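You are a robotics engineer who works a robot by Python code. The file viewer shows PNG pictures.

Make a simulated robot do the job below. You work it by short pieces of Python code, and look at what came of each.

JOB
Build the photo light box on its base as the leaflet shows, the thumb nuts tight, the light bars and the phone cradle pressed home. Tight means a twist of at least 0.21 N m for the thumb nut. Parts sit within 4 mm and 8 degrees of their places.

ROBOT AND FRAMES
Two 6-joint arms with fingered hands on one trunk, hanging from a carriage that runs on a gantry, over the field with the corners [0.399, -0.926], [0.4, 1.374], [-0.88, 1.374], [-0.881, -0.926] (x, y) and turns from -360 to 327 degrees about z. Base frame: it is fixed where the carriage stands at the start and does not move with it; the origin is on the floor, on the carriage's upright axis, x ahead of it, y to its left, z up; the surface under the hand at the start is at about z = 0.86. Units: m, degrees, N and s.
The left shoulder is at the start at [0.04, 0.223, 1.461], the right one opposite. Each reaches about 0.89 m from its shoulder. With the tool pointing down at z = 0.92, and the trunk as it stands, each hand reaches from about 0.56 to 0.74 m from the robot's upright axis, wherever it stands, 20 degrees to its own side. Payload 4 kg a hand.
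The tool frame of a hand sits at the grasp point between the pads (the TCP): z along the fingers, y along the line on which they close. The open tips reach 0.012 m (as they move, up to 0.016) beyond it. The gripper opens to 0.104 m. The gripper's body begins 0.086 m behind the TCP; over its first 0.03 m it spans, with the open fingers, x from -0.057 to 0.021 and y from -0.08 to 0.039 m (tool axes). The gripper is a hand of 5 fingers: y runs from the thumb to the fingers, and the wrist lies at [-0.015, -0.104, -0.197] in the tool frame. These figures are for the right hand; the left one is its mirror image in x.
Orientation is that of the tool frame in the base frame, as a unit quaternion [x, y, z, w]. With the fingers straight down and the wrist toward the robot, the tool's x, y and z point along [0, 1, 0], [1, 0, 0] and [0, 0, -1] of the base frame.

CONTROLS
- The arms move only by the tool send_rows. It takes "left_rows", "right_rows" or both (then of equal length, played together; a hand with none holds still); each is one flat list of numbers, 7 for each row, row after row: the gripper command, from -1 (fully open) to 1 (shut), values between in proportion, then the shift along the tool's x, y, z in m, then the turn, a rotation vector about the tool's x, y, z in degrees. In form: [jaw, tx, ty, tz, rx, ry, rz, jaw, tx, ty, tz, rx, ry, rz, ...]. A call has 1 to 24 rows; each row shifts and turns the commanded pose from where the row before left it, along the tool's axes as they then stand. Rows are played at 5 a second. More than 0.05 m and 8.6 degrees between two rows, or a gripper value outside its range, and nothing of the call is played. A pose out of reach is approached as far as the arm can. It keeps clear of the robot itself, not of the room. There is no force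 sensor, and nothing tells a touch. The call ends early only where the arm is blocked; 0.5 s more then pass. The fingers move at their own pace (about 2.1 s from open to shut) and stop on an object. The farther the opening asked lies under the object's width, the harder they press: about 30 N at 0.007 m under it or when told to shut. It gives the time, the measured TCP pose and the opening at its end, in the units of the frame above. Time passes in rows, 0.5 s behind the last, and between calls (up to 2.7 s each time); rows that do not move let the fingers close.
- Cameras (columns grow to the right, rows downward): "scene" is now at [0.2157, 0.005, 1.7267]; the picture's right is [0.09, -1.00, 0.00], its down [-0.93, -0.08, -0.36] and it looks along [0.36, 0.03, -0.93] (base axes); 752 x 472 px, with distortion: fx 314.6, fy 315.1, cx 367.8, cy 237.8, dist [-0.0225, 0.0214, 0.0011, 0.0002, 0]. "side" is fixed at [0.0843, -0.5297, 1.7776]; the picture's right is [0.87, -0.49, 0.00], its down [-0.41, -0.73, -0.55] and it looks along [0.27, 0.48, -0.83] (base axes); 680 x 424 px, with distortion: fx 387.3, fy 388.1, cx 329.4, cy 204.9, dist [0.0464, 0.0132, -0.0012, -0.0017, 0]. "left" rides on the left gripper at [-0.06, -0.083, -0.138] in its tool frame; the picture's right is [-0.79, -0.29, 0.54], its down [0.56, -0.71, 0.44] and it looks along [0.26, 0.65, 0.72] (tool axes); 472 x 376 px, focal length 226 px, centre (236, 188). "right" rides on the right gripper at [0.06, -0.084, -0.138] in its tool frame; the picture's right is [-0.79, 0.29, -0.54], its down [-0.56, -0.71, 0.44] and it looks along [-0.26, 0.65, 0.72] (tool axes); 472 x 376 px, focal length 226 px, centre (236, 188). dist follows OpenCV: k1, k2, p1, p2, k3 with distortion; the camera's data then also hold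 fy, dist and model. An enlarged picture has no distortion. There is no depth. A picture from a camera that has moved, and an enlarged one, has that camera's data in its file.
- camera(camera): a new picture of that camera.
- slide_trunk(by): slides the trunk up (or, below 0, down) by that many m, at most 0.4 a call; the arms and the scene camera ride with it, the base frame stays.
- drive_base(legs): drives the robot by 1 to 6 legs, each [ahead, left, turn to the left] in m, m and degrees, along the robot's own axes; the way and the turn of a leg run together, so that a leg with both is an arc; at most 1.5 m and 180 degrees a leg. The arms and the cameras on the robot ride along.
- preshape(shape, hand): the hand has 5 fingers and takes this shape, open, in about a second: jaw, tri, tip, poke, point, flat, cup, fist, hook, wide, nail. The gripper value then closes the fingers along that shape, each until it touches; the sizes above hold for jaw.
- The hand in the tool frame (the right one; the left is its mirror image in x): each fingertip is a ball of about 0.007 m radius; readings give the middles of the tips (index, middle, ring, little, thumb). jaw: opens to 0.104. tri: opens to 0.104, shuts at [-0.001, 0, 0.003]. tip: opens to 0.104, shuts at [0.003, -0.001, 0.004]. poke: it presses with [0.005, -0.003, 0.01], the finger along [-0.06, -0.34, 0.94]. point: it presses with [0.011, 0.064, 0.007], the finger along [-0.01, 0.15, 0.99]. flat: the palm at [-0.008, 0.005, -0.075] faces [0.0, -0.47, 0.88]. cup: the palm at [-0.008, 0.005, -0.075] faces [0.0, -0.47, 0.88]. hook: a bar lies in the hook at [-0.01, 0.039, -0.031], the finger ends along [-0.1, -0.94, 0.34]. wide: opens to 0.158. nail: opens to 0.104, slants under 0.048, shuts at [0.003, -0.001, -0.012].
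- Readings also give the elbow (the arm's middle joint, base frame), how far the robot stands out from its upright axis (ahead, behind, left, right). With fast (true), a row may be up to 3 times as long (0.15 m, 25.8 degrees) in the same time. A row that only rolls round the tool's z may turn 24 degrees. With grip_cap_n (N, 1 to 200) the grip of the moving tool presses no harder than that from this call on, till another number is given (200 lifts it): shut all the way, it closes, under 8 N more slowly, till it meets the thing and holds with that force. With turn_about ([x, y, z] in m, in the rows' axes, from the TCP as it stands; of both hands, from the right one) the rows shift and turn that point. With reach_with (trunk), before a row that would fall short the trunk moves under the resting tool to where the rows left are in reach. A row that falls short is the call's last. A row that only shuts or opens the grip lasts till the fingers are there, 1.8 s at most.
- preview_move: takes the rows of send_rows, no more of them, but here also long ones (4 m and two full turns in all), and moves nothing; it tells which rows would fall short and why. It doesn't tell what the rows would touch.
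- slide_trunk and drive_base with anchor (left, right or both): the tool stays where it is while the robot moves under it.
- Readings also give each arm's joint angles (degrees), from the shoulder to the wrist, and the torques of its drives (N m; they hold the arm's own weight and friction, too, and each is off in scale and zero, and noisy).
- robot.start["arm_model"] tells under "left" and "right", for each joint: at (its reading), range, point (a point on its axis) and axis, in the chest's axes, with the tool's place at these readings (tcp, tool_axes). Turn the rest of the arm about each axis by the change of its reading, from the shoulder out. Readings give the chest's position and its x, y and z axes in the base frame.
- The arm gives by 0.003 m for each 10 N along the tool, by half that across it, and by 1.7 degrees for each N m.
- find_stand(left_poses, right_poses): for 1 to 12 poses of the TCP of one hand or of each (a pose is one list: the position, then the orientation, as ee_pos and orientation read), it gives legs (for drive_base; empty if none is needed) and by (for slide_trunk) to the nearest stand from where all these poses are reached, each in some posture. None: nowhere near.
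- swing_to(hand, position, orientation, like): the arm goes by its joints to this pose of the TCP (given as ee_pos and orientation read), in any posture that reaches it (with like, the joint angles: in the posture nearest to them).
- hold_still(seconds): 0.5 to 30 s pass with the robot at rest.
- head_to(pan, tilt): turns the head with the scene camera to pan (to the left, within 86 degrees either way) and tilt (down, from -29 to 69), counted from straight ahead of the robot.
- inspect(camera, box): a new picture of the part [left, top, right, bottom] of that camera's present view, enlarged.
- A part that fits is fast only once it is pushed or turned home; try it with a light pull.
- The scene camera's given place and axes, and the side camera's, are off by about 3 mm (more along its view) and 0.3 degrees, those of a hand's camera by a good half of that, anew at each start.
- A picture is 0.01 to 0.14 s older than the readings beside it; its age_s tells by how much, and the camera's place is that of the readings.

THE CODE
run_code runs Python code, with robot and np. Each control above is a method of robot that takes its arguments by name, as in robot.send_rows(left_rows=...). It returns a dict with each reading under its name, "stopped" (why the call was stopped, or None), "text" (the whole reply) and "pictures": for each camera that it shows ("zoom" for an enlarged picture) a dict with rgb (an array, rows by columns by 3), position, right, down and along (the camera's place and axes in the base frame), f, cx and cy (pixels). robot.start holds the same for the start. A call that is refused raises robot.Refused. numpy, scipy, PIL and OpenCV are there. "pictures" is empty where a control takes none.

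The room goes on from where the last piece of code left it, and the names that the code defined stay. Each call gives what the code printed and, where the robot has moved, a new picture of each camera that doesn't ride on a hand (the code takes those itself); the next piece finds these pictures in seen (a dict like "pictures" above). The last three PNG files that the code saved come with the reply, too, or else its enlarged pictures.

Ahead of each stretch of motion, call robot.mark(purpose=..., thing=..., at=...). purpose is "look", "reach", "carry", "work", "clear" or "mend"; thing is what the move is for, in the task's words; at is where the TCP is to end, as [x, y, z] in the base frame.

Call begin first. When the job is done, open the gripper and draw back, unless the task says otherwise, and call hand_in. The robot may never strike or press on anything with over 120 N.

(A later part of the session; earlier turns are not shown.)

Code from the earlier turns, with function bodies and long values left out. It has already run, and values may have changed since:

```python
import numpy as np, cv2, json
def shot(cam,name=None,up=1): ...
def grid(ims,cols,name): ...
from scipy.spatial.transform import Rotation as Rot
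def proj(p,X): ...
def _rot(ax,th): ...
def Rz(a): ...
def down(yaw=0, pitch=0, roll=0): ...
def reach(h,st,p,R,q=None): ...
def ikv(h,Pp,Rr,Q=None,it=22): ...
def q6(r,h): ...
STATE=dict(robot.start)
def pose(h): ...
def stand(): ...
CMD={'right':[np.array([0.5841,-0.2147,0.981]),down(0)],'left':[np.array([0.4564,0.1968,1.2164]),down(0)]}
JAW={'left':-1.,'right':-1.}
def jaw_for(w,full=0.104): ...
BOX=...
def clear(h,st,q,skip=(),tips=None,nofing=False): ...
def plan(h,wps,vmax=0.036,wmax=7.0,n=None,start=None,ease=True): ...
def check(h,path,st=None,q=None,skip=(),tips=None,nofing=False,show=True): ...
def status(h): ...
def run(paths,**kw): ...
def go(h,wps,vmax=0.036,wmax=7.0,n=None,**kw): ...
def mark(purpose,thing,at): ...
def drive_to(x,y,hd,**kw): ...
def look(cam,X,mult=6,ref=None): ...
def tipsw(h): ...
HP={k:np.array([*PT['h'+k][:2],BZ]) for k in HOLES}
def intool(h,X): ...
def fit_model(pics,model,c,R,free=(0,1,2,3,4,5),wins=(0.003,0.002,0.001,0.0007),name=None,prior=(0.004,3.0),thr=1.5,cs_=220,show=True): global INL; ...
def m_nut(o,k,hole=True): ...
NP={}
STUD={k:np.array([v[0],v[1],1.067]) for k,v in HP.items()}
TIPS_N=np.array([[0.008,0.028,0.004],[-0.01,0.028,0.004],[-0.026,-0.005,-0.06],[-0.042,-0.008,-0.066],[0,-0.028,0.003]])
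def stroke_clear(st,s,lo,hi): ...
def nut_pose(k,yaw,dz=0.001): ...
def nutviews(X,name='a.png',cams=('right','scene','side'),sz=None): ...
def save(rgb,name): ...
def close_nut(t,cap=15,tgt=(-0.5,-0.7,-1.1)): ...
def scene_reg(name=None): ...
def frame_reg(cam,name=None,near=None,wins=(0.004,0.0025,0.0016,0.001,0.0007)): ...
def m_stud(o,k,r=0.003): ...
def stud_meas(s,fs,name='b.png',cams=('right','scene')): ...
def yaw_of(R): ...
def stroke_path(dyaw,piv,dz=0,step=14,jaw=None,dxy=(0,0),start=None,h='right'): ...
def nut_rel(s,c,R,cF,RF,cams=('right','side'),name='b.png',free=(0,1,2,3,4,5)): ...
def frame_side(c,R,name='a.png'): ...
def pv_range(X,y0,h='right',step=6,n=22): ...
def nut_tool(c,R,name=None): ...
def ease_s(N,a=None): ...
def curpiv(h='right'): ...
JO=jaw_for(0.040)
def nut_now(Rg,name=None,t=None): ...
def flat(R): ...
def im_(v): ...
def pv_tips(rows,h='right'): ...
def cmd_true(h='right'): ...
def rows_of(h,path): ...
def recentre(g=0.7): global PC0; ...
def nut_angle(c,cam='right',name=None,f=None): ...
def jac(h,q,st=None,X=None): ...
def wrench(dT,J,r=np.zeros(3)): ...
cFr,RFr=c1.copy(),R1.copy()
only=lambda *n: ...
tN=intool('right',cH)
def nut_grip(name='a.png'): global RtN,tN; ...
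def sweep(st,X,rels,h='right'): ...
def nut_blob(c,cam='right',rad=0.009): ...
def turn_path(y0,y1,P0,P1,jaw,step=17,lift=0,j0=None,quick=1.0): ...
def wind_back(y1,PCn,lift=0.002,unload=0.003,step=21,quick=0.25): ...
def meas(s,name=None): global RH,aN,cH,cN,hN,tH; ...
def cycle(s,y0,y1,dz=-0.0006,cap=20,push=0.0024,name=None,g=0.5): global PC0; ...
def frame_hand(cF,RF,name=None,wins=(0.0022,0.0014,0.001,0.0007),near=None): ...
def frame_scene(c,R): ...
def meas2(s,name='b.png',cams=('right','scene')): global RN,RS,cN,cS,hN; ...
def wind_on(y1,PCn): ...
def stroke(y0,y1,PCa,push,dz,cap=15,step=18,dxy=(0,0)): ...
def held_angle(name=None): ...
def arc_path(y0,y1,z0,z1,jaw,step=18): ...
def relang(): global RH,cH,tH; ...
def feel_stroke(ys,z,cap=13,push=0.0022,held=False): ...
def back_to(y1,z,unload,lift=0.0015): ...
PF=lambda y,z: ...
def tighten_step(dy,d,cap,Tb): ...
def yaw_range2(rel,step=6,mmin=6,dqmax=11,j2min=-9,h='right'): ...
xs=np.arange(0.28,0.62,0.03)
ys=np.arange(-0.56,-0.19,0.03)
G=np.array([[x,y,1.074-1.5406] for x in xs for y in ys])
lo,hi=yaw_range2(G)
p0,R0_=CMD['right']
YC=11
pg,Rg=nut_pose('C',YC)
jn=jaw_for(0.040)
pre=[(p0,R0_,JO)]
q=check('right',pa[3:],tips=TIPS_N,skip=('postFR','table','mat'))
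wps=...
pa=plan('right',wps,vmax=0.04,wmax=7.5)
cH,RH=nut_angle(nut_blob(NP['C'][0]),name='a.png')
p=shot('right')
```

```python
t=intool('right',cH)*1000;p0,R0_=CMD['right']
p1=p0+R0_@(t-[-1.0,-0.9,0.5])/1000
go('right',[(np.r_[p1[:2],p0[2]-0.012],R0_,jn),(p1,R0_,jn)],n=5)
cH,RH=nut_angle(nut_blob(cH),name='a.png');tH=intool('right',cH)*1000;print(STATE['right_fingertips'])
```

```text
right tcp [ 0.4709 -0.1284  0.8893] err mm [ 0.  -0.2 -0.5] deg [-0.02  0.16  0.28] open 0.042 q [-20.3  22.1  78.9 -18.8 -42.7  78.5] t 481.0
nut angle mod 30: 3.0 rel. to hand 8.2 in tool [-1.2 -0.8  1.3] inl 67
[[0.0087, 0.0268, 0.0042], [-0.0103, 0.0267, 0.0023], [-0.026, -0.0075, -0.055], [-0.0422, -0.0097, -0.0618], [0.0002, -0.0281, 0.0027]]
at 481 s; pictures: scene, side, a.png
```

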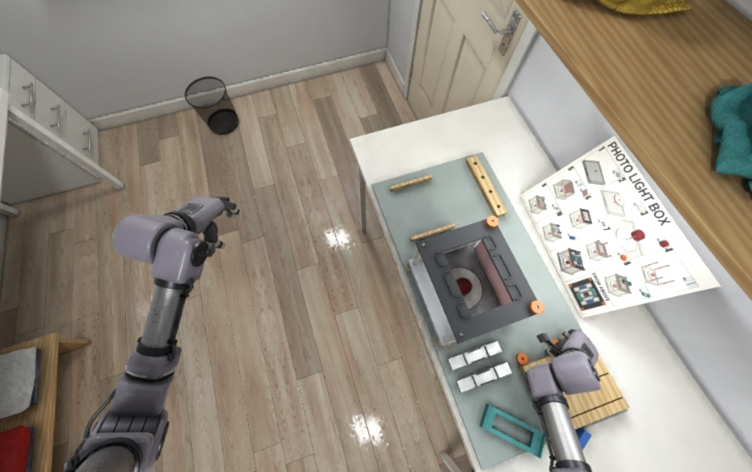

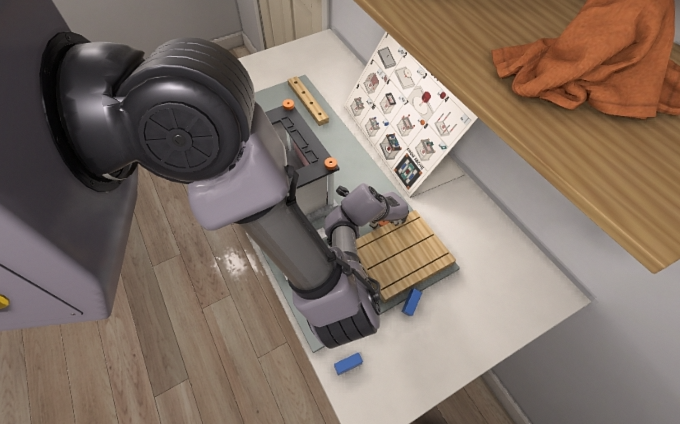

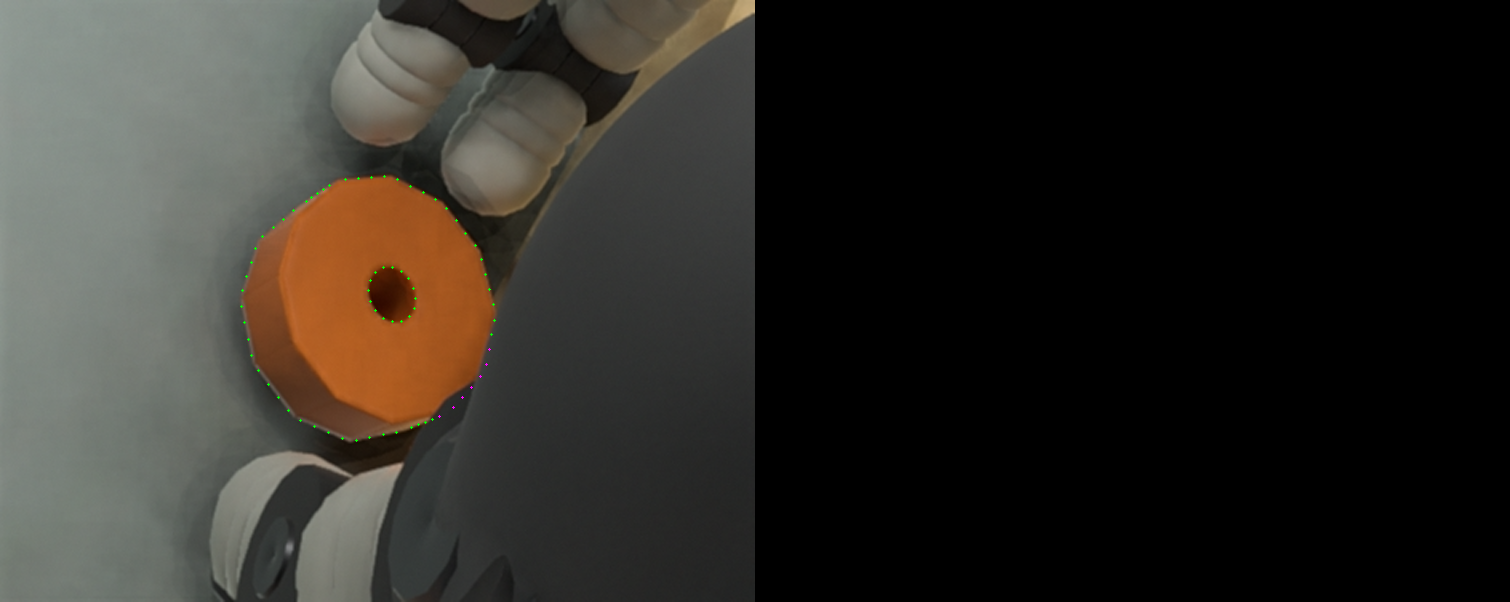

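```python
close_nut(tH,tgt=(-0.4,-0.9,-0.8))
p0,R0_=CMD['right']
mark('carry','thumb nut',STUD['NL']+[0,0,0.008])
go('right',[(p0+[0,0.003,0.04],R0_)],n=4)
cH,RH=nut_grip()
st=stand()
for th in(60,66.6,72):
  for rel in([0.55,-0.34],[0.53,-0.35]):
    S2=np.r_[HP['NL'][:2]-(Rz(th)@np.r_[rel,0])[:2],th,st[3]];S3=np.r_[HP['NR'][:2]-(Rz(th)@np.array([0.53,-0.38,0]))[:2],th,st[3]]
    pD,RD=nut_pose('D',16);m,q=reach('right',S2,pD,RD,None)
    print(th,rel,S2[:2].round(3),S3[:2].round(3),'pick D',round(m),q.round(0),clear('right',S2,q,skip=('table','mat','rack'),tips=TIPS_N),stroke_clear(S2,'NL',-135,108),stroke_clear(S3,'NR',-130,102))
```

```text
right tcp [ 0.4722 -0.1283  0.888 ] err mm [1.1 0.7 0.3] deg [-0.02  0.16  0.2 ] open 0.0239 q [-20.   22.   78.2 -19.  -42.3  78.6] t 482.8
[[0.0073, 0.0196, 0.004], [-0.0103, 0.0187, 0.0036], [-0.0264, -0.0072, -0.0585], [-0.0424, -0.0101, -0.0635], [-0.0002, -0.0179, 0.0032]]
right tcp [ 0.4721 -0.1257  0.9282] err mm [1.  0.3 0.5] deg [-0.02  0.16  0.2 ] open 0.0235 q [-23.4  25.1  88.5 -14.7 -49.4  77.1] t 484.2
fit [ 0.4736 -0.1285  0.9255] rot [ 0.41  0.14 -0.42] ['53/74']
in tool [-3.07  0.9   2.69] axis in tool (deg) [0.4 0.1]
60 [0.55, -0.34] [-0.388 -0.093] [-0.413 -0.285] pick D 44 [ -0.  35.  46.  17. -21.  37.] (0.037, 'top', 'cam') (0.091, 'w1', 'hand') (0.091, 'w2', 'hand')
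60 [0.53, -0.35] [-0.387 -0.07 ] [-0.413 -0.285] pick D 45 [ -2.  40.  47.  56. -20.  -8.] (0.067, 'top', 'cam') (0.091, 'w1', 'hand') (0.091, 'w2', 'hand')
66.6 [0.55, -0.34] [-0.349 -0.156] [-0.378 -0.352] pick D 54 [-12.  41.  59.  60. -20. -13.] (0.064, 'base', 'f0') (0.091, 'w1', 'hand') (0.091, 'w2', 'hand')
66.6 [0.53, -0.35] [-0.35  -0.134] [-0.378 -0.352] pick D 47 [ -8.  47.  49.  99. -30. -62.] (0.061, 'base', 'f0') (0.091, 'w1', 'hand') (0.091, 'w2', 'hand')
72 [0.55, -0.34] [-0.312 -0.204] [-0.344 -0.403] pick D 53 [-13.  47.  56. 102. -33. -69.] (0.061, 'base', 'f0') (0.091, 'w1', 'hand') (0.091, 'w2', 'hand')
72 [0.53, -0.35] [-0.315 -0.182] [-0.344 -0.403] pick D 34 [ -1.  48.  36. 109. -52. -98.] (0.061, 'base', 'f1') (0.091, 'w1', 'hand') (0.091, 'w2', 'hand')
at 484 s; pictures: scene, side, a.png
```

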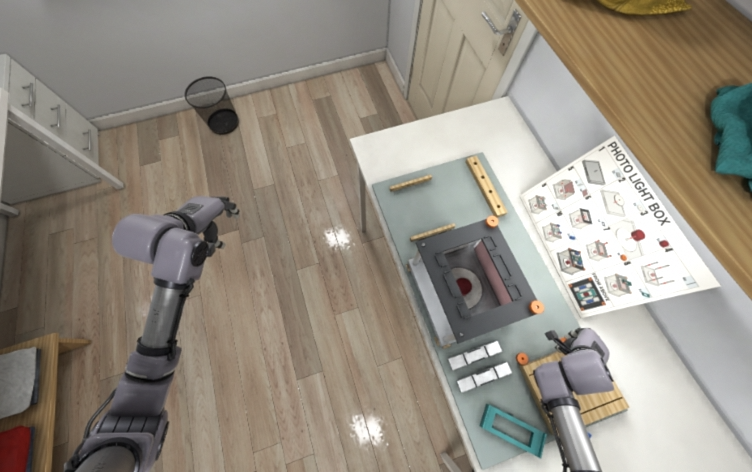

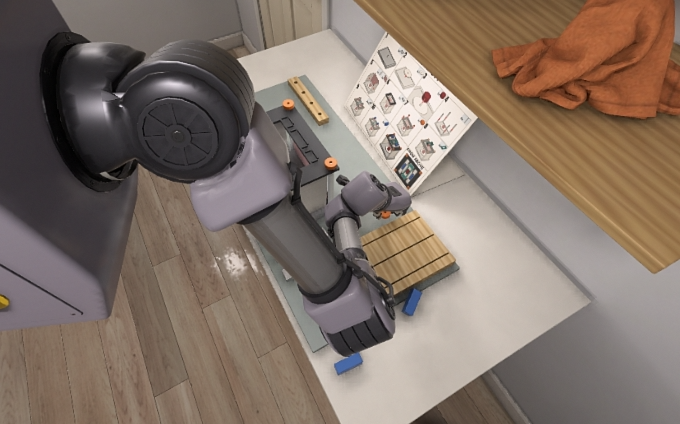

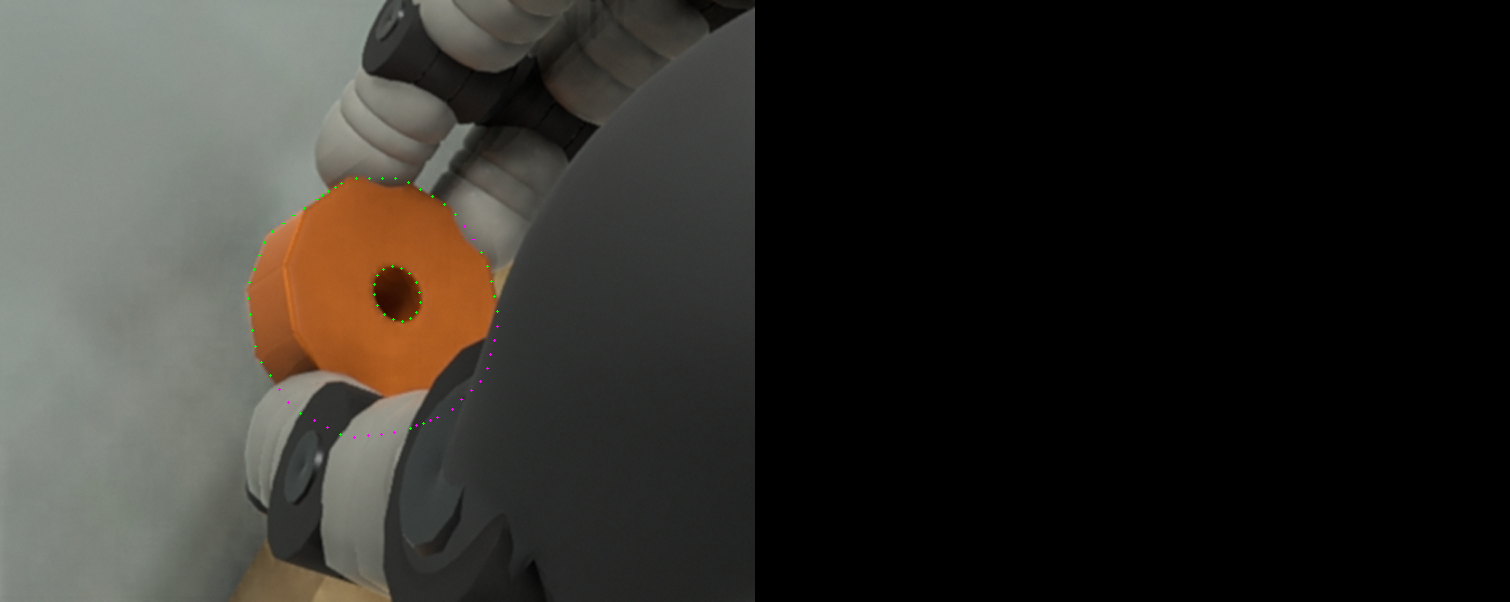

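```python
p0,R0_=CMD['right']
wps=[(np.array([0.468,-0.115,1.02]),down(22)),(np.array([0.455,-0.06,1.10]),down(42)),(np.array([0.425,0.04,1.118]),down(66))]
pa=plan('right',wps,vmax=0.042,wmax=7.8)
q=check('right',pa,tips=TIPS_N,skip=only('top','box','nut','shelf','leaf'))
check('right',pa,tips=TIPS_N,skip=only('top','box','nut'))
check('right',pa,tips=TIPS_N,skip=only('shelf'))
run({'right':pa})
drive_to(-0.349,-0.156,66.6)
```

```text
right 24 rows; joint margin (9.1, 23, array([  16.,   38.,   90.,   77., -106.,  -84.])) clear (-0.035, 'shelf', 'fore0', 18) max step 13.6 end [  16.   38.   90.   77. -106.  -84.]
right 24 rows; joint margin (9.1, 23, array([  16.,   38.,   90.,   77., -106.,  -84.])) clear (0.025, 'nutFR', 'cam', 0) max step 13.6 end [  16.   38.   90.   77. -106.  -84.]
right 24 rows; joint margin (9.1, 23, array([  16.,   38.,   90.,   77., -106.,  -84.])) clear (-0.035, 'shelf', 'fore0', 18) max step 13.6 end [  16.   38.   90.   77. -106.  -84.]
STOPPED: stopped in row 19 (right hand): the arm was blocked; the commanded pose is now the measured one
clock: 488.4
left_ee_pos: [-0.2616, 0.3781, 1.126]
left_orientation: [0.248, 0.969, 0.001, 0.003]
left_opening: 0.0617
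left_shape: tri
left_fingertips: [[-0.0089, 0.0381, 0.0042], [0.0103, 0.0378, 0.0035], [0.0267, -0.0075, -0.0564], [0.042, -0.0095, -0.0611], [0.0006, -0.0386, 0.0034]]
left_joint angles: [-1.2, 25.7, 0.0, 115.4, 24.1, -74.7, 6.1]
left_joint torques: [7.93, 6.73, 0.94, 6.87, -0.76, 0.53, 0.15]
left_elbow: [-0.4305, 0.0093, 1.2326]
right_ee_pos: [0.4654, -0.1089, 1.0326]
right_orientation: [-0.275, 0.962, 0.004, 0.001]
right_opening: 0.0223
right_shape: tri
right_fingertips: [[
right tcp [ 0.4654 -0.1089  1.0326] err mm [  40.4 -148.9  -85.4] deg [  0.45   0.18 -40.09] open 0.0223 q [-28.8  68.4  95.5 106.5 -44.7 -74.7] t 488.4
stand [-0.3502 -0.1564 66.6908  1.5399] [-0.3532, -0.1533, 66.8]
right tcp [ 0.2327 -0.0701  1.0328] err mm [  42.9 -151.9  -84.5] deg [  1.18   0.57 -40.3 ] open 0.0197 q [-29.6  69.3  94.6 110.1 -43.7 -77.6] t 495.1
left tcp [-0.497   0.4186  1.1236] err mm [-1.7  1.3  0.8] deg [-0.22 -0.42 -0.28] open 0.0617 q [ -1.2  25.7 115.4  24.2 -74.7   6.1] t 495.1
at 495 s; pictures: scene, side
```

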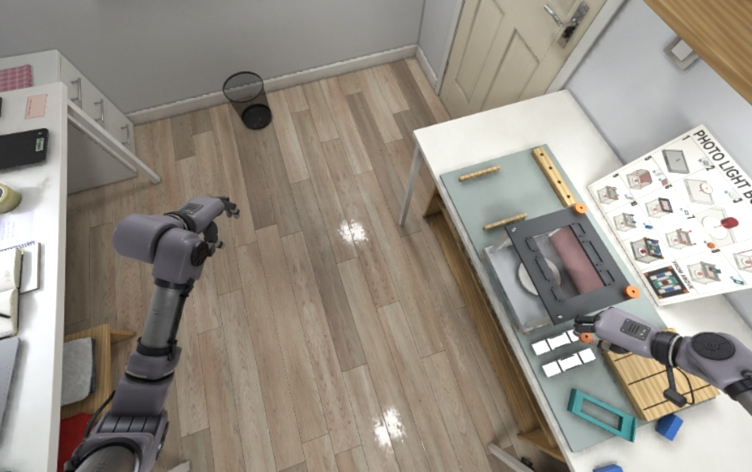

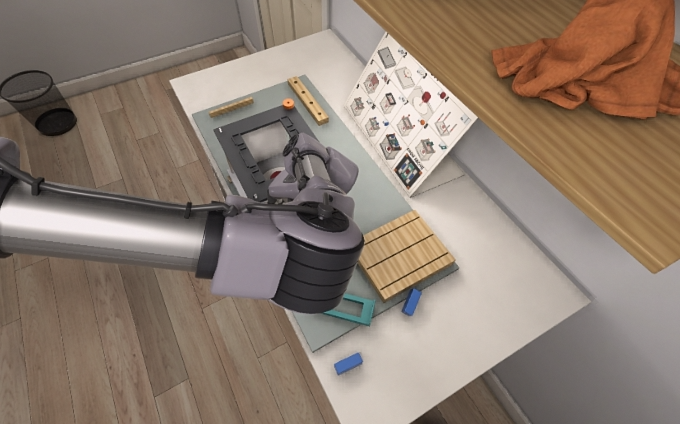

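```python
print(RD)
RD=np.array([[0.,1,0],[1,0,0],[0,0,-1]])
print(down(0),yaw_of(pose('right')[1]))
CMD['right']=[pose('right')[0].copy(),pose('right')[1].copy()];ct=cmd_true();print(ct,pose('right')[0]);print(tipsw('right'),STATE['right_joint torques'])
a=cv2.resize(shot('right')['rgb'],None,fx=2,fy=2,interpolation=cv2.INTER_CUBIC)
p=look('scene',np.array([0.27,0.02,1.03]),3.2);b=cv2.resize(p['rgb'],None,fx=1.35,fy=1.35,interpolation=cv2.INTER_CUBIC)
grid([a,b],2,'a.png')
p=look('side',np.array([0.27,0.1,1.03]),3.2);b=cv2.resize(p['rgb'],None,fx=1.4,fy=1.4,interpolation=cv2.INTER_CUBIC)
p=look('scene',pose('right')[0],6);a=cv2.resize(p['rgb'],None,fx=1.3,fy=1.3,interpolation=cv2.INTER_CUBIC)
grid([a,b],2,'b.png')
```

```text
[[-0.9945 -0.1045  0.    ]
 [-0.1045  0.9945  0.    ]
 [ 0.      0.     -1.    ]]
[[ 0.  1.  0.]
 [ 1.  0.  0.]
 [ 0.  0. -1.]] 121.80204647174955
[ 0.2309 -0.0685  1.032 ] [ 0.2327 -0.0701  1.0328]
[[ 0.2193 -0.0611  1.0309]
 [ 0.2347 -0.0533  1.0295]
 [ 0.2579 -0.0614  1.0976]
 [ 0.2731 -0.0542  1.1033]
 [ 0.2437 -0.0892  1.0297]] [8.97, 10.36, -0.28, 7.54, 1.39, 1.8, 0.18]
at 495 s; pictures: scene, side, a.png, b.png
```

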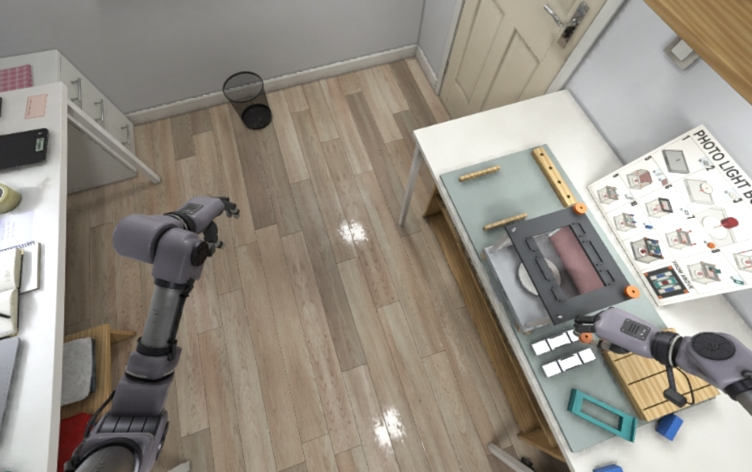

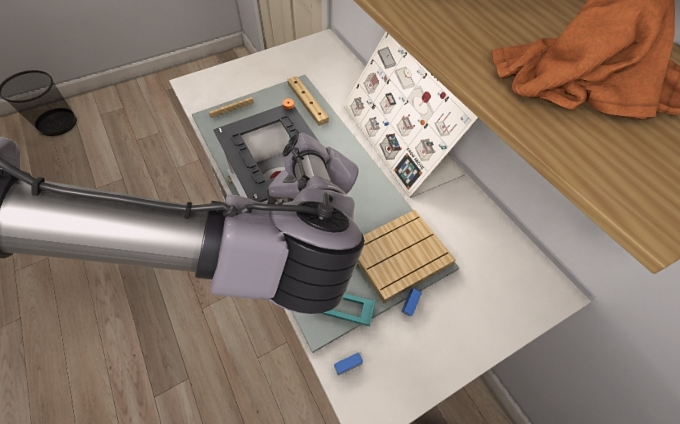

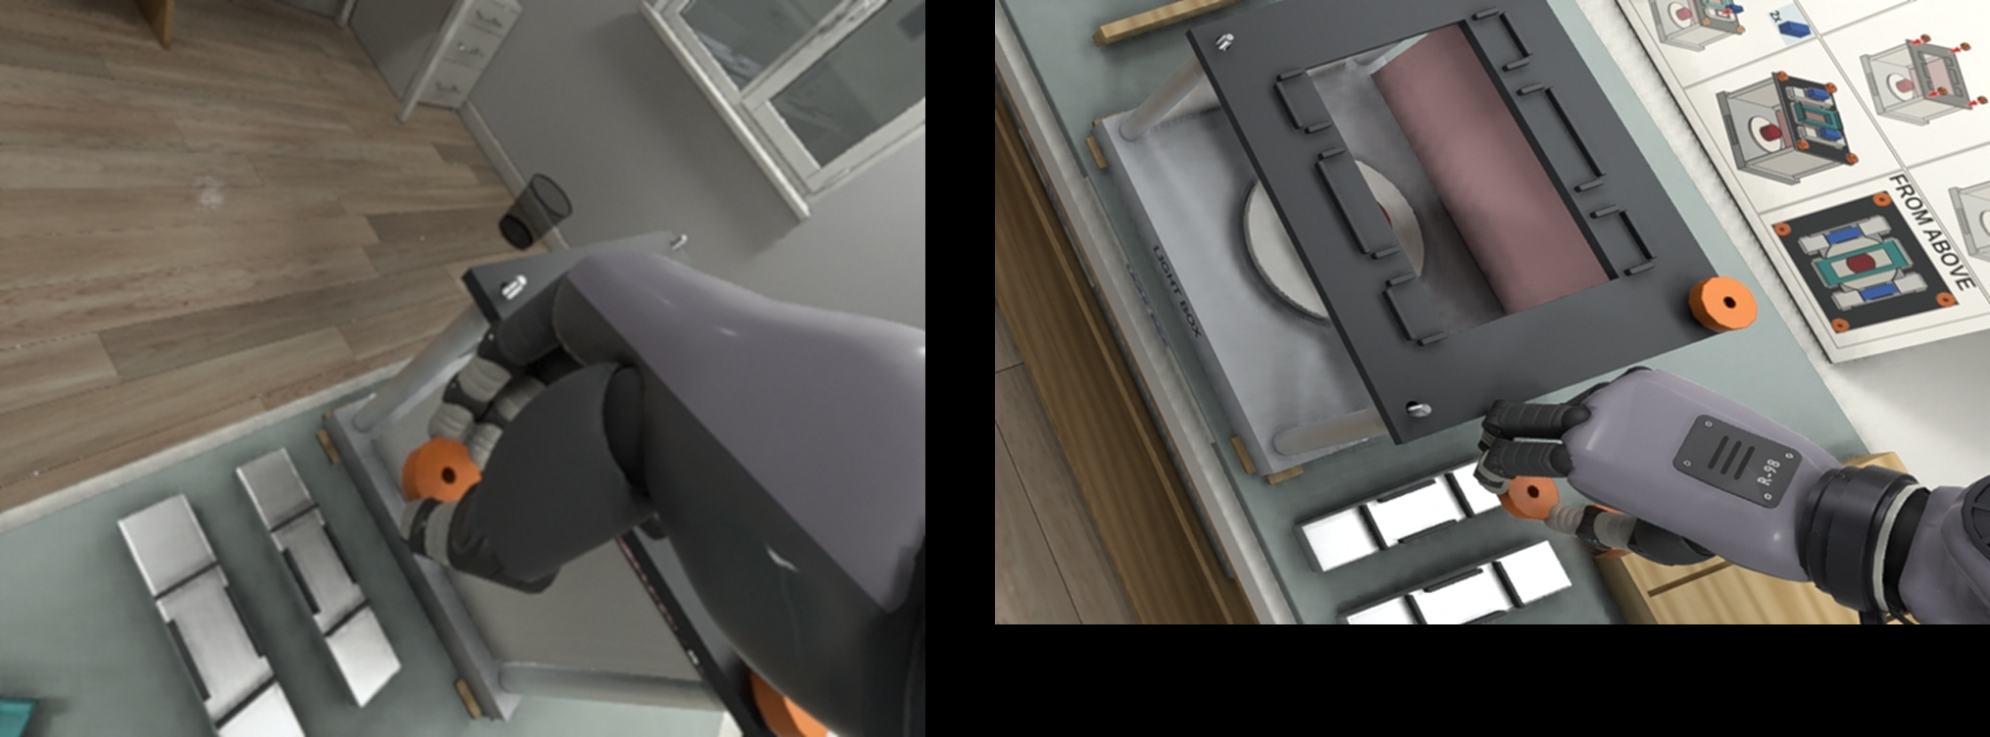

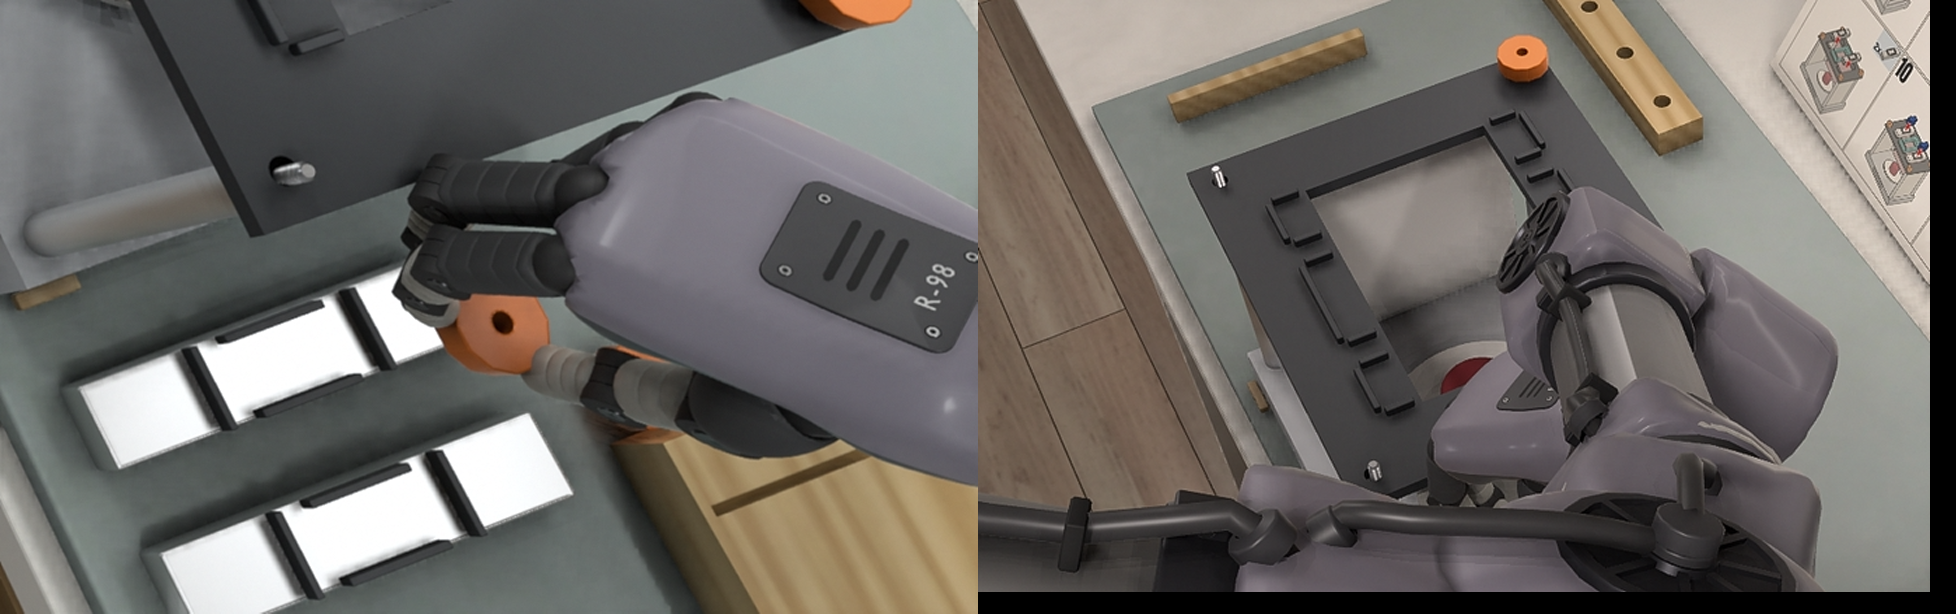

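```python
def _mk():
    D=np.array([[0.,1,0],[1,0,0],[0,0,-1]])
    def down(yaw=0,pitch=0,roll=0):return Rz(yaw)@D@_rot([1,0,0],-np.radians(pitch))@_rot([0,1,0],np.radians(roll))
    return down
down=_mk()
CMD['right']=[ct.copy(),down(yaw_of(pose('right')[1]))]
# true commanded orientation from a preview of the fingertips
print(np.degrees(Rot.from_matrix(pose('right')[1]@CMD['right'][1].T).as_rotvec()).round(2))
def safe(h,path,need=None,tips=None,skip_first=0):
    """least clearances along a path; raises where one is under its need"""
    need=need or {};st=stand();q=q6(STATE,h);res={};mm=999;dq=0
    G={'shelf':('shelf','wall'),'leaf':('leaf',),'box':('top','box','nut','part'),'low':('rack','table','postrack','rails')}
    for i,w in enumerate(path):
        m,q2=reach(h,st,w[0],w[1],q);dq=max(dq,np.abs(q2-q).max());q=q2;mm=min(mm,m)
        if i<skip_first:continue
        for g,n in G.items():
            c=clear(h,st,q,skip=only(*n),tips=tips)
            if g not in res or c[0]<res[g][0]:res[g]=(*c,i)
    print(len(path),'rows, margin',round(mm,1),'step',round(dq,1),res,'end',q.round(0))
    nd={'shelf':0.02,'leaf':0.008,'box':0.01,'low':0.002};nd.update(need)
    bad=[g for g in res if res[g][0]<nd[g]]
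    if bad or mm<3 or dq>28:raise RuntimeError('unsafe '+str(bad))
    return path
p0,R0_=CMD['right'];YS=172
hov=STUD['NL']+[0,0,0.014+0.017]-down(YS)@tN
wps=[(p0+[0.003,-0.02,0.004],R0_),(p0+[0.0,-0.02,0.07],down(118)),(np.array([0.205,0.02,1.122]),down(126)),(hov+[0.004,-0.04,0.012],down(158)),(hov,down(YS))]
pa=plan('right',wps,vmax=0.036,wmax=7.5)
try:safe('right',pa,skip_first=2)
except Exception as e:print(e)
print(robot.preview_move(right_rows=rows_of('right',pa))['text'][:300])
```

```text
[ 1.27  0.12 -0.01]
17 rows, margin -168.3 step 32.1 {'shelf': (0.031, 'shelf', 'cam', 16), 'leaf': (0.318, 'leaf4', 'f4', 13), 'box': (0.027, 'top', 'f1', 5), 'low': (0.148, 'table', 'f1', 2)} end [ -66.  147.   53.  164.  -69. -135.]
unsafe []
right hand would fall short: row 5, 6 (row 5: joint 4 at its end (1 is at the shoulder); short by 0.029 m and 1.0 degrees; another posture of the arm reaches the last pose; with reach_with the robot looks for a place from which the rows are in reach)
right fingertips at the last pose, as now bent (b
at 495 s; pictures: scene, side
```

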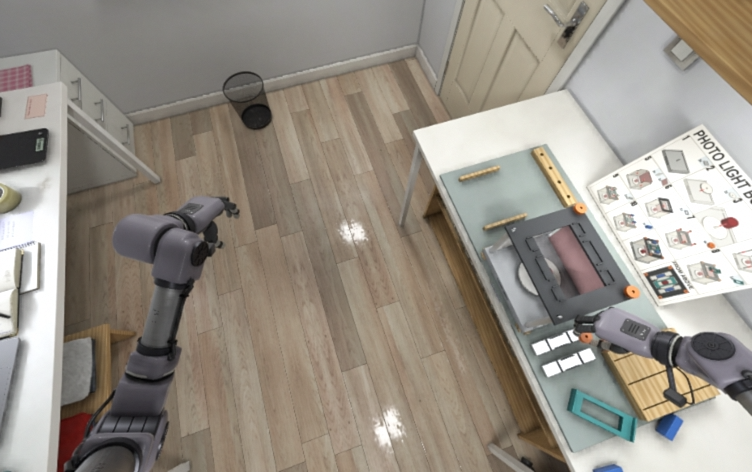

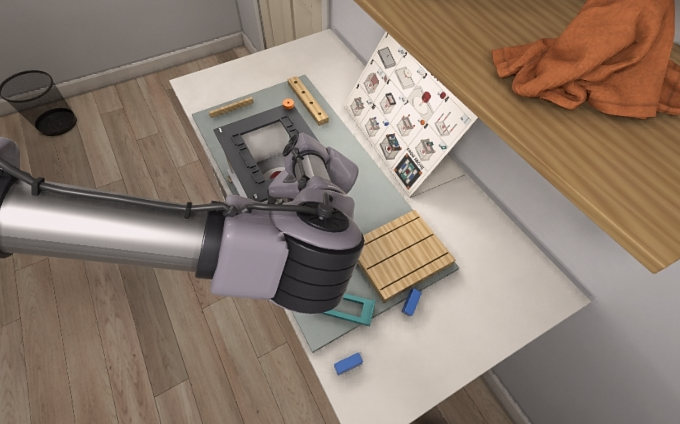

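```python
for x1,y1,ya in((0.24,-0.09,150),(0.26,-0.085,160),(0.28,-0.085,170),(0.25,-0.08,175),(0.30,-0.08,150)):
    wps=[(p0+[0.004,-0.018,0.0],R0_),(np.array([x1,y1,1.045]),down(ya)),(np.array([x1,-0.06,1.098]),down(ya+4)),(np.array([0.23,0.03,1.108]),down(172)),(hov+[0.006,-0.04,0.008],down(YS)),(hov,down(YS))]
    pa=plan('right',wps,vmax=0.036,wmax=7.5)
    print(x1,y1,ya)
    try:safe('right',pa,skip_first=2)
    except Exception as e:print(e)
```

```text
0.24 -0.09 150
20 rows, margin -1.6 step 12.8 {'shelf': (0.094, 'shelf', 'wmotor', 10), 'leaf': (0.328, 'leaf3', 'wmotor', 6), 'box': (0.026, 'top', 'f1', 2), 'low': (0.144, 'table', 'f1', 2)} end [  44.   17.   51.   48. -111. -107.]
unsafe []
0.26 -0.085 160
22 rows, margin -1.7 step 9.0 {'shelf': (0.081, 'shelf', 'wmotor', 10), 'leaf': (0.306, 'leaf3', 'wmotor', 7), 'box': (0.025, 'top', 'f1', 2), 'low': (0.144, 'table', 'f1', 2)} end [  44.   17.   51.   48. -111. -107.]
unsafe []
0.28 -0.085 170
24 rows, margin -1.7 step 9.2 {'shelf': (0.065, 'shelf', 'wmotor', 12), 'leaf': (0.286, 'leaf4', 'wmotor', 9), 'box': (0.025, 'top', 'f1', 2), 'low': (0.144, 'table', 'f1', 2)} end [  44.   17.   51.   48. -111. -107.]
unsafe []
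0.25 -0.08 175
24 rows, margin -1.7 step 8.6 {'shelf': (0.086, 'shelf', 'wmotor', 13), 'leaf': (0.309, 'leaf3', 'wmotor', 9), 'box': (0.025, 'top', 'f1', 2), 'low': (0.144, 'table', 'f1', 2)} end [  44.   17.   51.   48. -111. -107.]
unsafe []
0.3 -0.08 150
21 rows, margin -1.6 step 12.7 {'shelf': (0.056, 'shelf', 'hand', 9), 'leaf': (0.277, 'leaf4', 'wmotor', 6), 'box': (0.021, 'top', 'f1', 7), 'low': (0.144, 'table', 'f1', 2)} end [  44.   17.   51.   48. -111. -107.]
unsafe []
at 495 s; pictures: none, as the robot has not moved
```

```python
YS=164
hov=STUD['NL']+[0,0,0.014+0.017]-down(YS)@tN
wps=[(p0+[0.004,-0.018,0.0],R0_),(np.array([0.25,-0.087,1.045]),down(150)),(np.array([0.25,-0.06,1.098]),down(152)),(np.array([0.225,0.03,1.108]),down(152)),(hov+[0.006,-0.04,0.007],down(160)),(hov,down(YS))]
pa=safe('right',plan('right',wps,vmax=0.036,wmax=7.5),skip_first=2)
t=robot.preview_move(right_rows=rows_of('right',pa))['text'];assert 'fall short' not in t,t
mark('mend','thumb nut',hov);r=run({'right':pa});print(r['stopped'])
print(cmd_true(),CMD['right'][0])
cH,RH=nut_grip('c.png')
c1,R1=frame_side(cFr,RFr,name='b.png');nutviews(STUD['NL']+[0,0,0.01])
```

```text
20 rows, margin 6.2 step 8.9 {'shelf': (0.092, 'shelf', 'wmotor', 9), 'leaf': (0.319, 'leaf3', 'wmotor', 6), 'box': (0.025, 'top', 'f1', 2), 'low': (0.144, 'table', 'f1', 2)} end [  40.   19.   58.   52. -108.  -98.]
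right tcp [0.1836 0.2066 1.1079] err mm [ 1.1 -3.2  7.2] deg [ 1.42  0.21 -0.1 ] open 0.0216 q [  39.1   20.1   61.3   54.1 -108.6  -97. ] t 499.6
None
[0.1831 0.2073 1.1083] [0.1825 0.2098 1.1007]
fit [0.1852 0.2075 1.1083] rot [ 1.03  0.59 -0.5 ] ['51/74']
in tool [-1.29 -1.33 -0.4 ] axis in tool (deg) [0.5 0.3]
fit [0.2764 0.1    1.0572] rot [ 0.    0.   -0.12] ['143/378', '132/378', '140/378']
frame - base centre mm [0.3 1.3] yaw -0.12
at 500 s; pictures: scene, side, c.png, b.png, a.png
```

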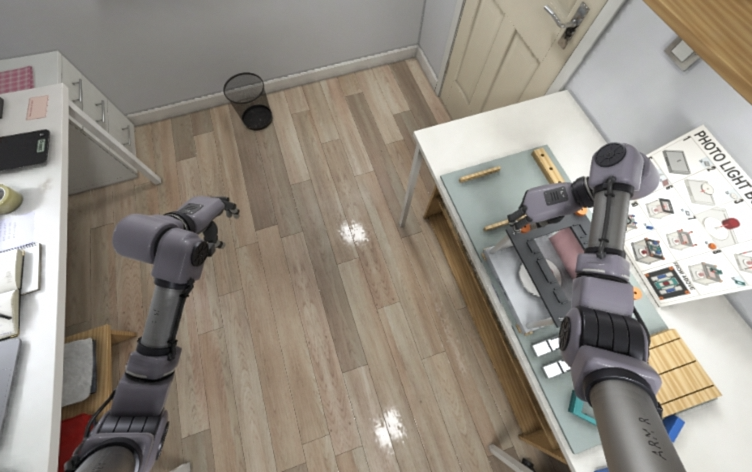

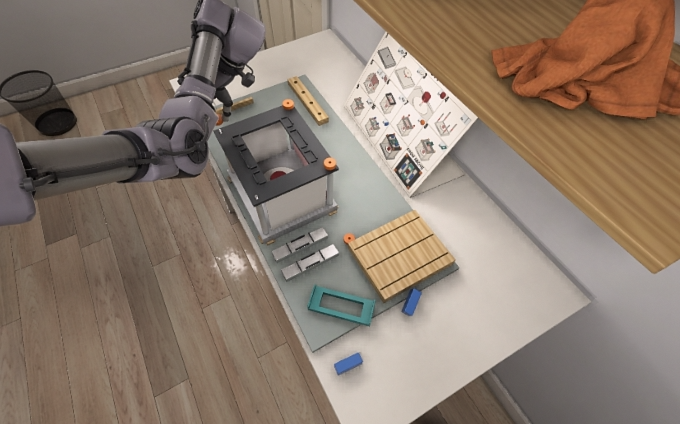

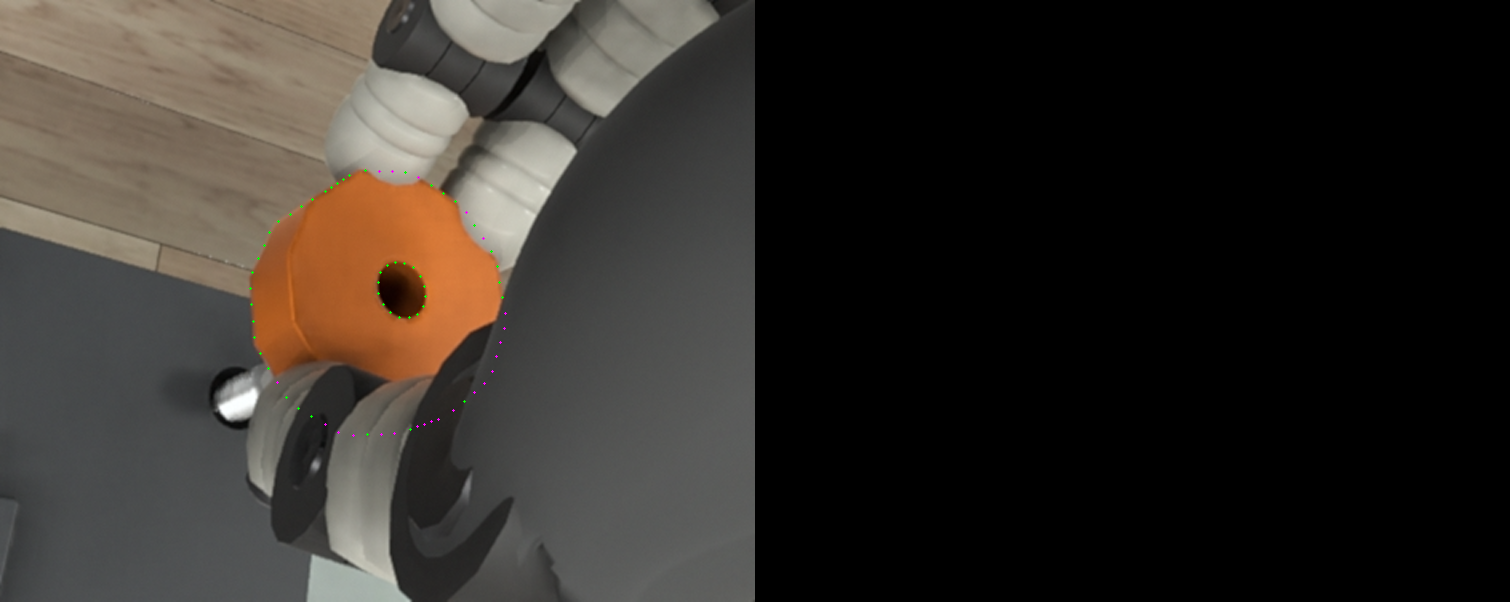

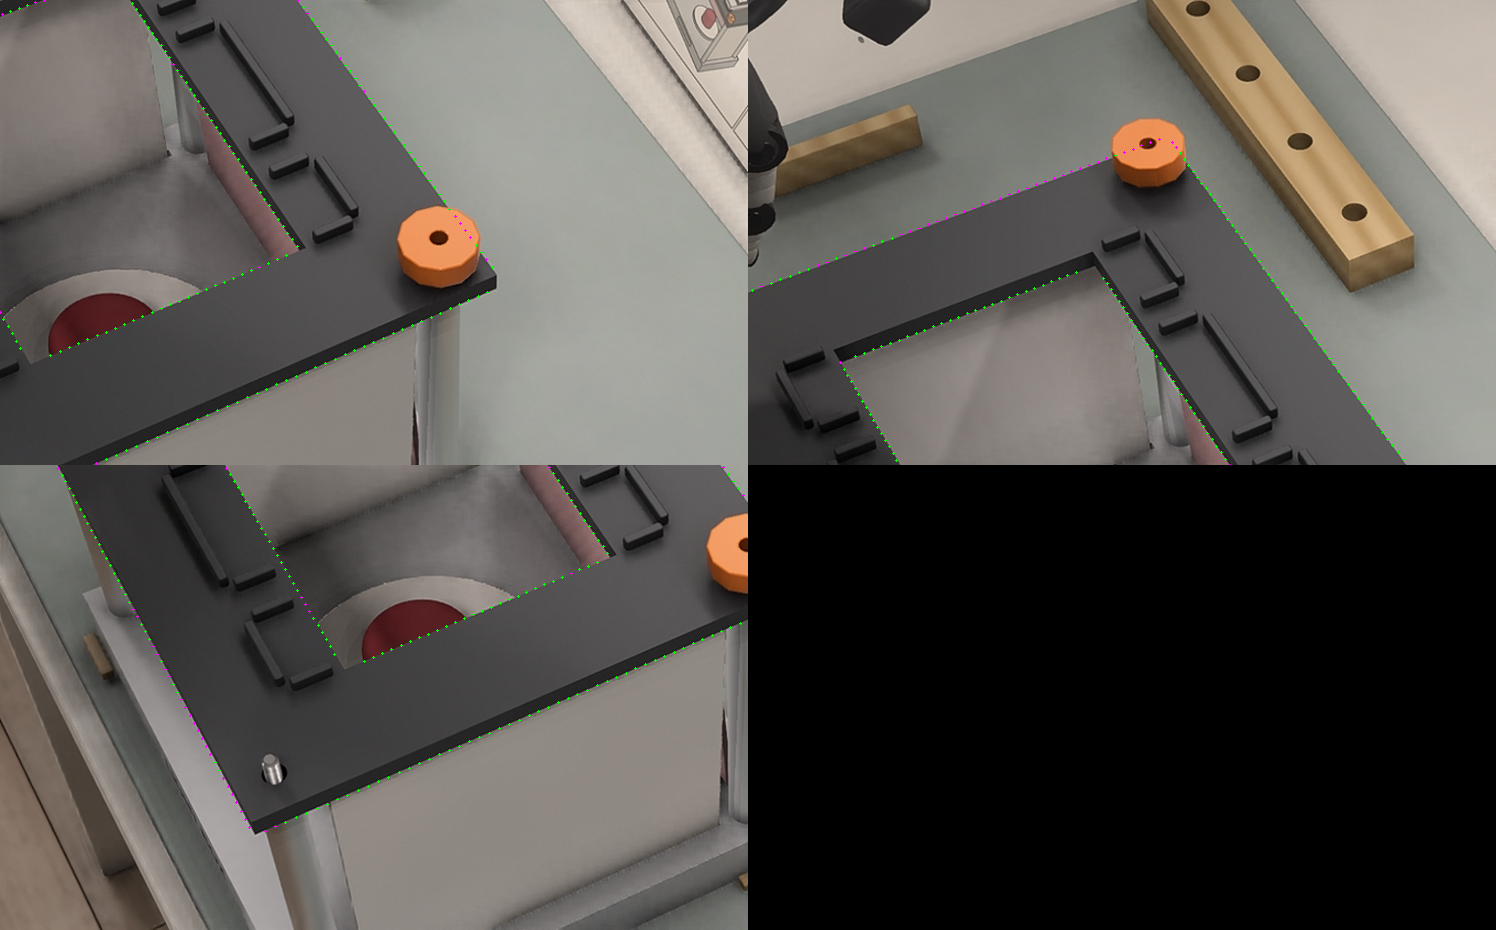

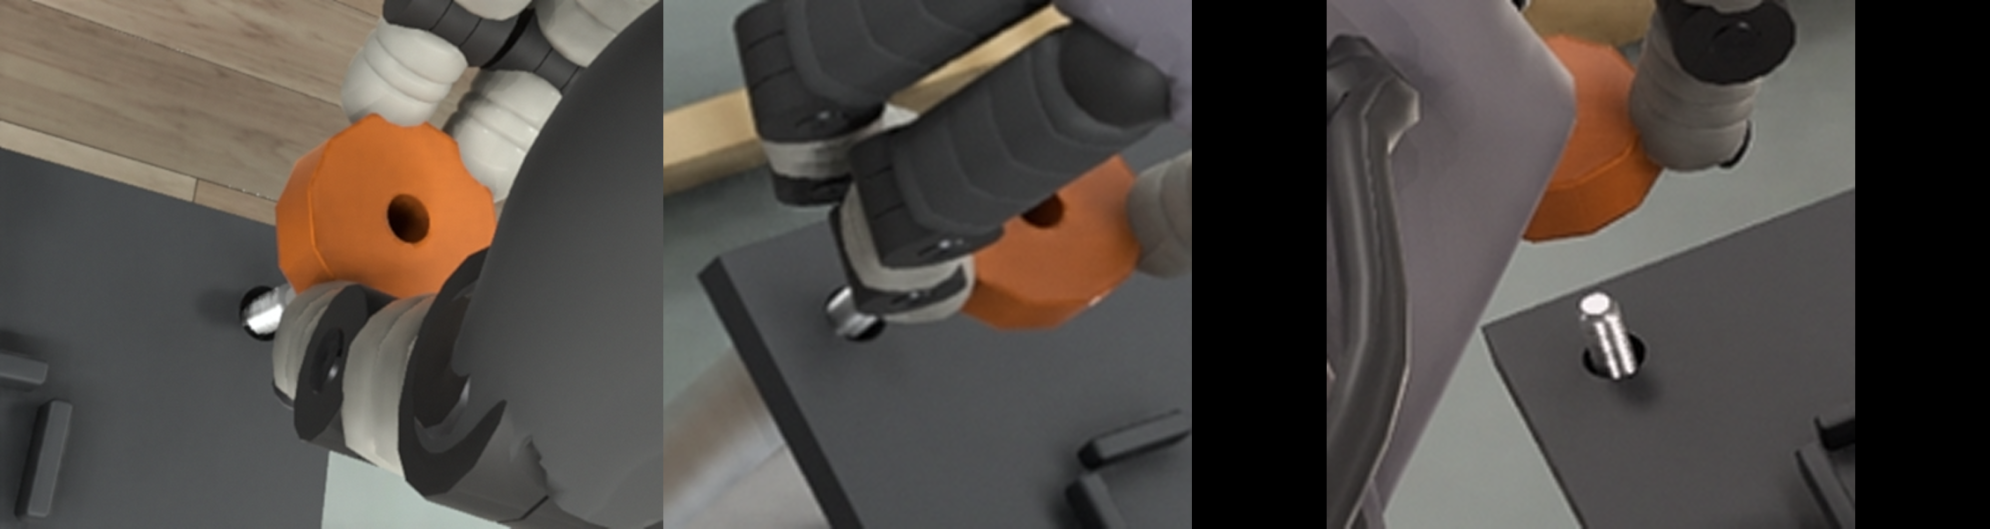

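```python
def resync(h='right'):
    j=JAW[h];b=pv_tips([j,0,0,0,0,0,0],h).mean(0);A=[]
    for k in range(3):
        d=np.zeros(3);d[k]=1.0
        A.append((pv_tips([j,*d.tolist(),0,0,0],h).mean(0)-pv_tips([j,*(-d).tolist(),0,0,0],h).mean(0))/2)
    U,_,Vt=np.linalg.svd(np.array(A).T);R=U@Vt
    print('orientation fix',np.degrees(Rot.from_matrix(R@CMD[h][1].T).as_rotvec()).round(2));CMD[h][1]=R
    p=cmd_true(h);print('position fix',((p-CMD[h][0])*1000).round(1));CMD[h][0]=p
resync();status('right')
cFr,RFr=c1.copy(),R1.copy()
fs={cam:frame_reg(cam) for cam in('right','scene','side')}
STUD['NL']=np.r_[HP['NL'][:2]+[0.0005,0.001],1.067]
STUD['NL']=stud_meas('NL',fs,cams=('right','side'))
def nut_meas(s,c,R,name='a.png',cams=('right','scene'),fs=None,wins=(0.002,0.0012,0.0006),free=(0,1,2,3,4,5)):
    pics=[];c0=c
    for cam in cams:
        f=fs[cam] if fs else frame_reg(cam);p=look(cam,c-[0,0,0.003],4 if cam=='right' else 6);pics.append(f(p))
    c,R=fit_model(pics,m_nut,c,R,free=free,wins=wins,prior=(0.003,3),show=False)
    ims=[]
    for p in pics:
        z=4.5 if p['rgb'].shape[1]>500 else 1.7;im=cv2.resize(p['rgb'],None,fx=z,fy=z,interpolation=cv2.INTER_CUBIC)
        for u,v in proj(p,c+m_nut(R.T@(p['position']-c),0)[0]@R.T)*z:cv2.circle(im,(int(u),int(v)),1,(0,0,255),-1)
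        for u,v in proj(p,STUD[s]+m_stud(p['position']-STUD[s],0)[0])*z:cv2.circle(im,(int(u),int(v)),1,(0,255,0),-1)
        u,v=(proj(p,c-[0,0,0.006])[0]*z).astype(int);ims.append(im[max(v-300,0):v+300,max(u-300,0):u+300])
    if name:grid(ims,3,name)
    b=c-R[:,2]*0.014
    print('nut',s,'bottom-stud top mm',((b-STUD[s])*1000).round(2),'tilt',np.degrees(R[:2,2]).round(1),'angle',round(np.degrees(np.arctan2(R[1,0],R[0,0])),1),'inl',INL);return c,R
def reg_pt(f,X,cam='right'):
    p=shot(cam);q_=f(p);Rm=np.array([q_[k] for k in('right','down','along')]).T@np.array([p[k] for k in('right','down','along')])
    return q_['position']+Rm@(X-p['position'])
cN,RN=nut_meas('NL',reg_pt(fs['right'],cH),RH,fs=fs,cams=('right','scene','side'))
```

```text
orientation fix [1.42 0.21 0.02]
position fix [ 0.5 -1.8  7.3]
right tcp [0.1836 0.2066 1.1079] err mm [ 0.6 -1.3 -0.1] deg [ 0.    0.   -0.12] open 0.0216 q [  39.1   20.1   61.3   54.1 -108.6  -97. ] t 499.6
  camera off by [ 3.1 -2.1 -1.9] [0.02 0.01 0.11]
  inliers 106
  camera off by [ 0.9 -0.8 -2.6] [ 0.03  0.01 -0.03]
  inliers 362
  camera off by [ 0.5  1.2 -1.6] [ 0.01 -0.02  0.  ]
  inliers 976
stud NL [-0.09  2.49] 26
nut NL bottom-stud top mm [ 0.38 -6.26 28.8 ] tilt [ 0.6 -1.4] angle -2.2 inl 124
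at 500 s; pictures: scene, side, b.png, a.png
```

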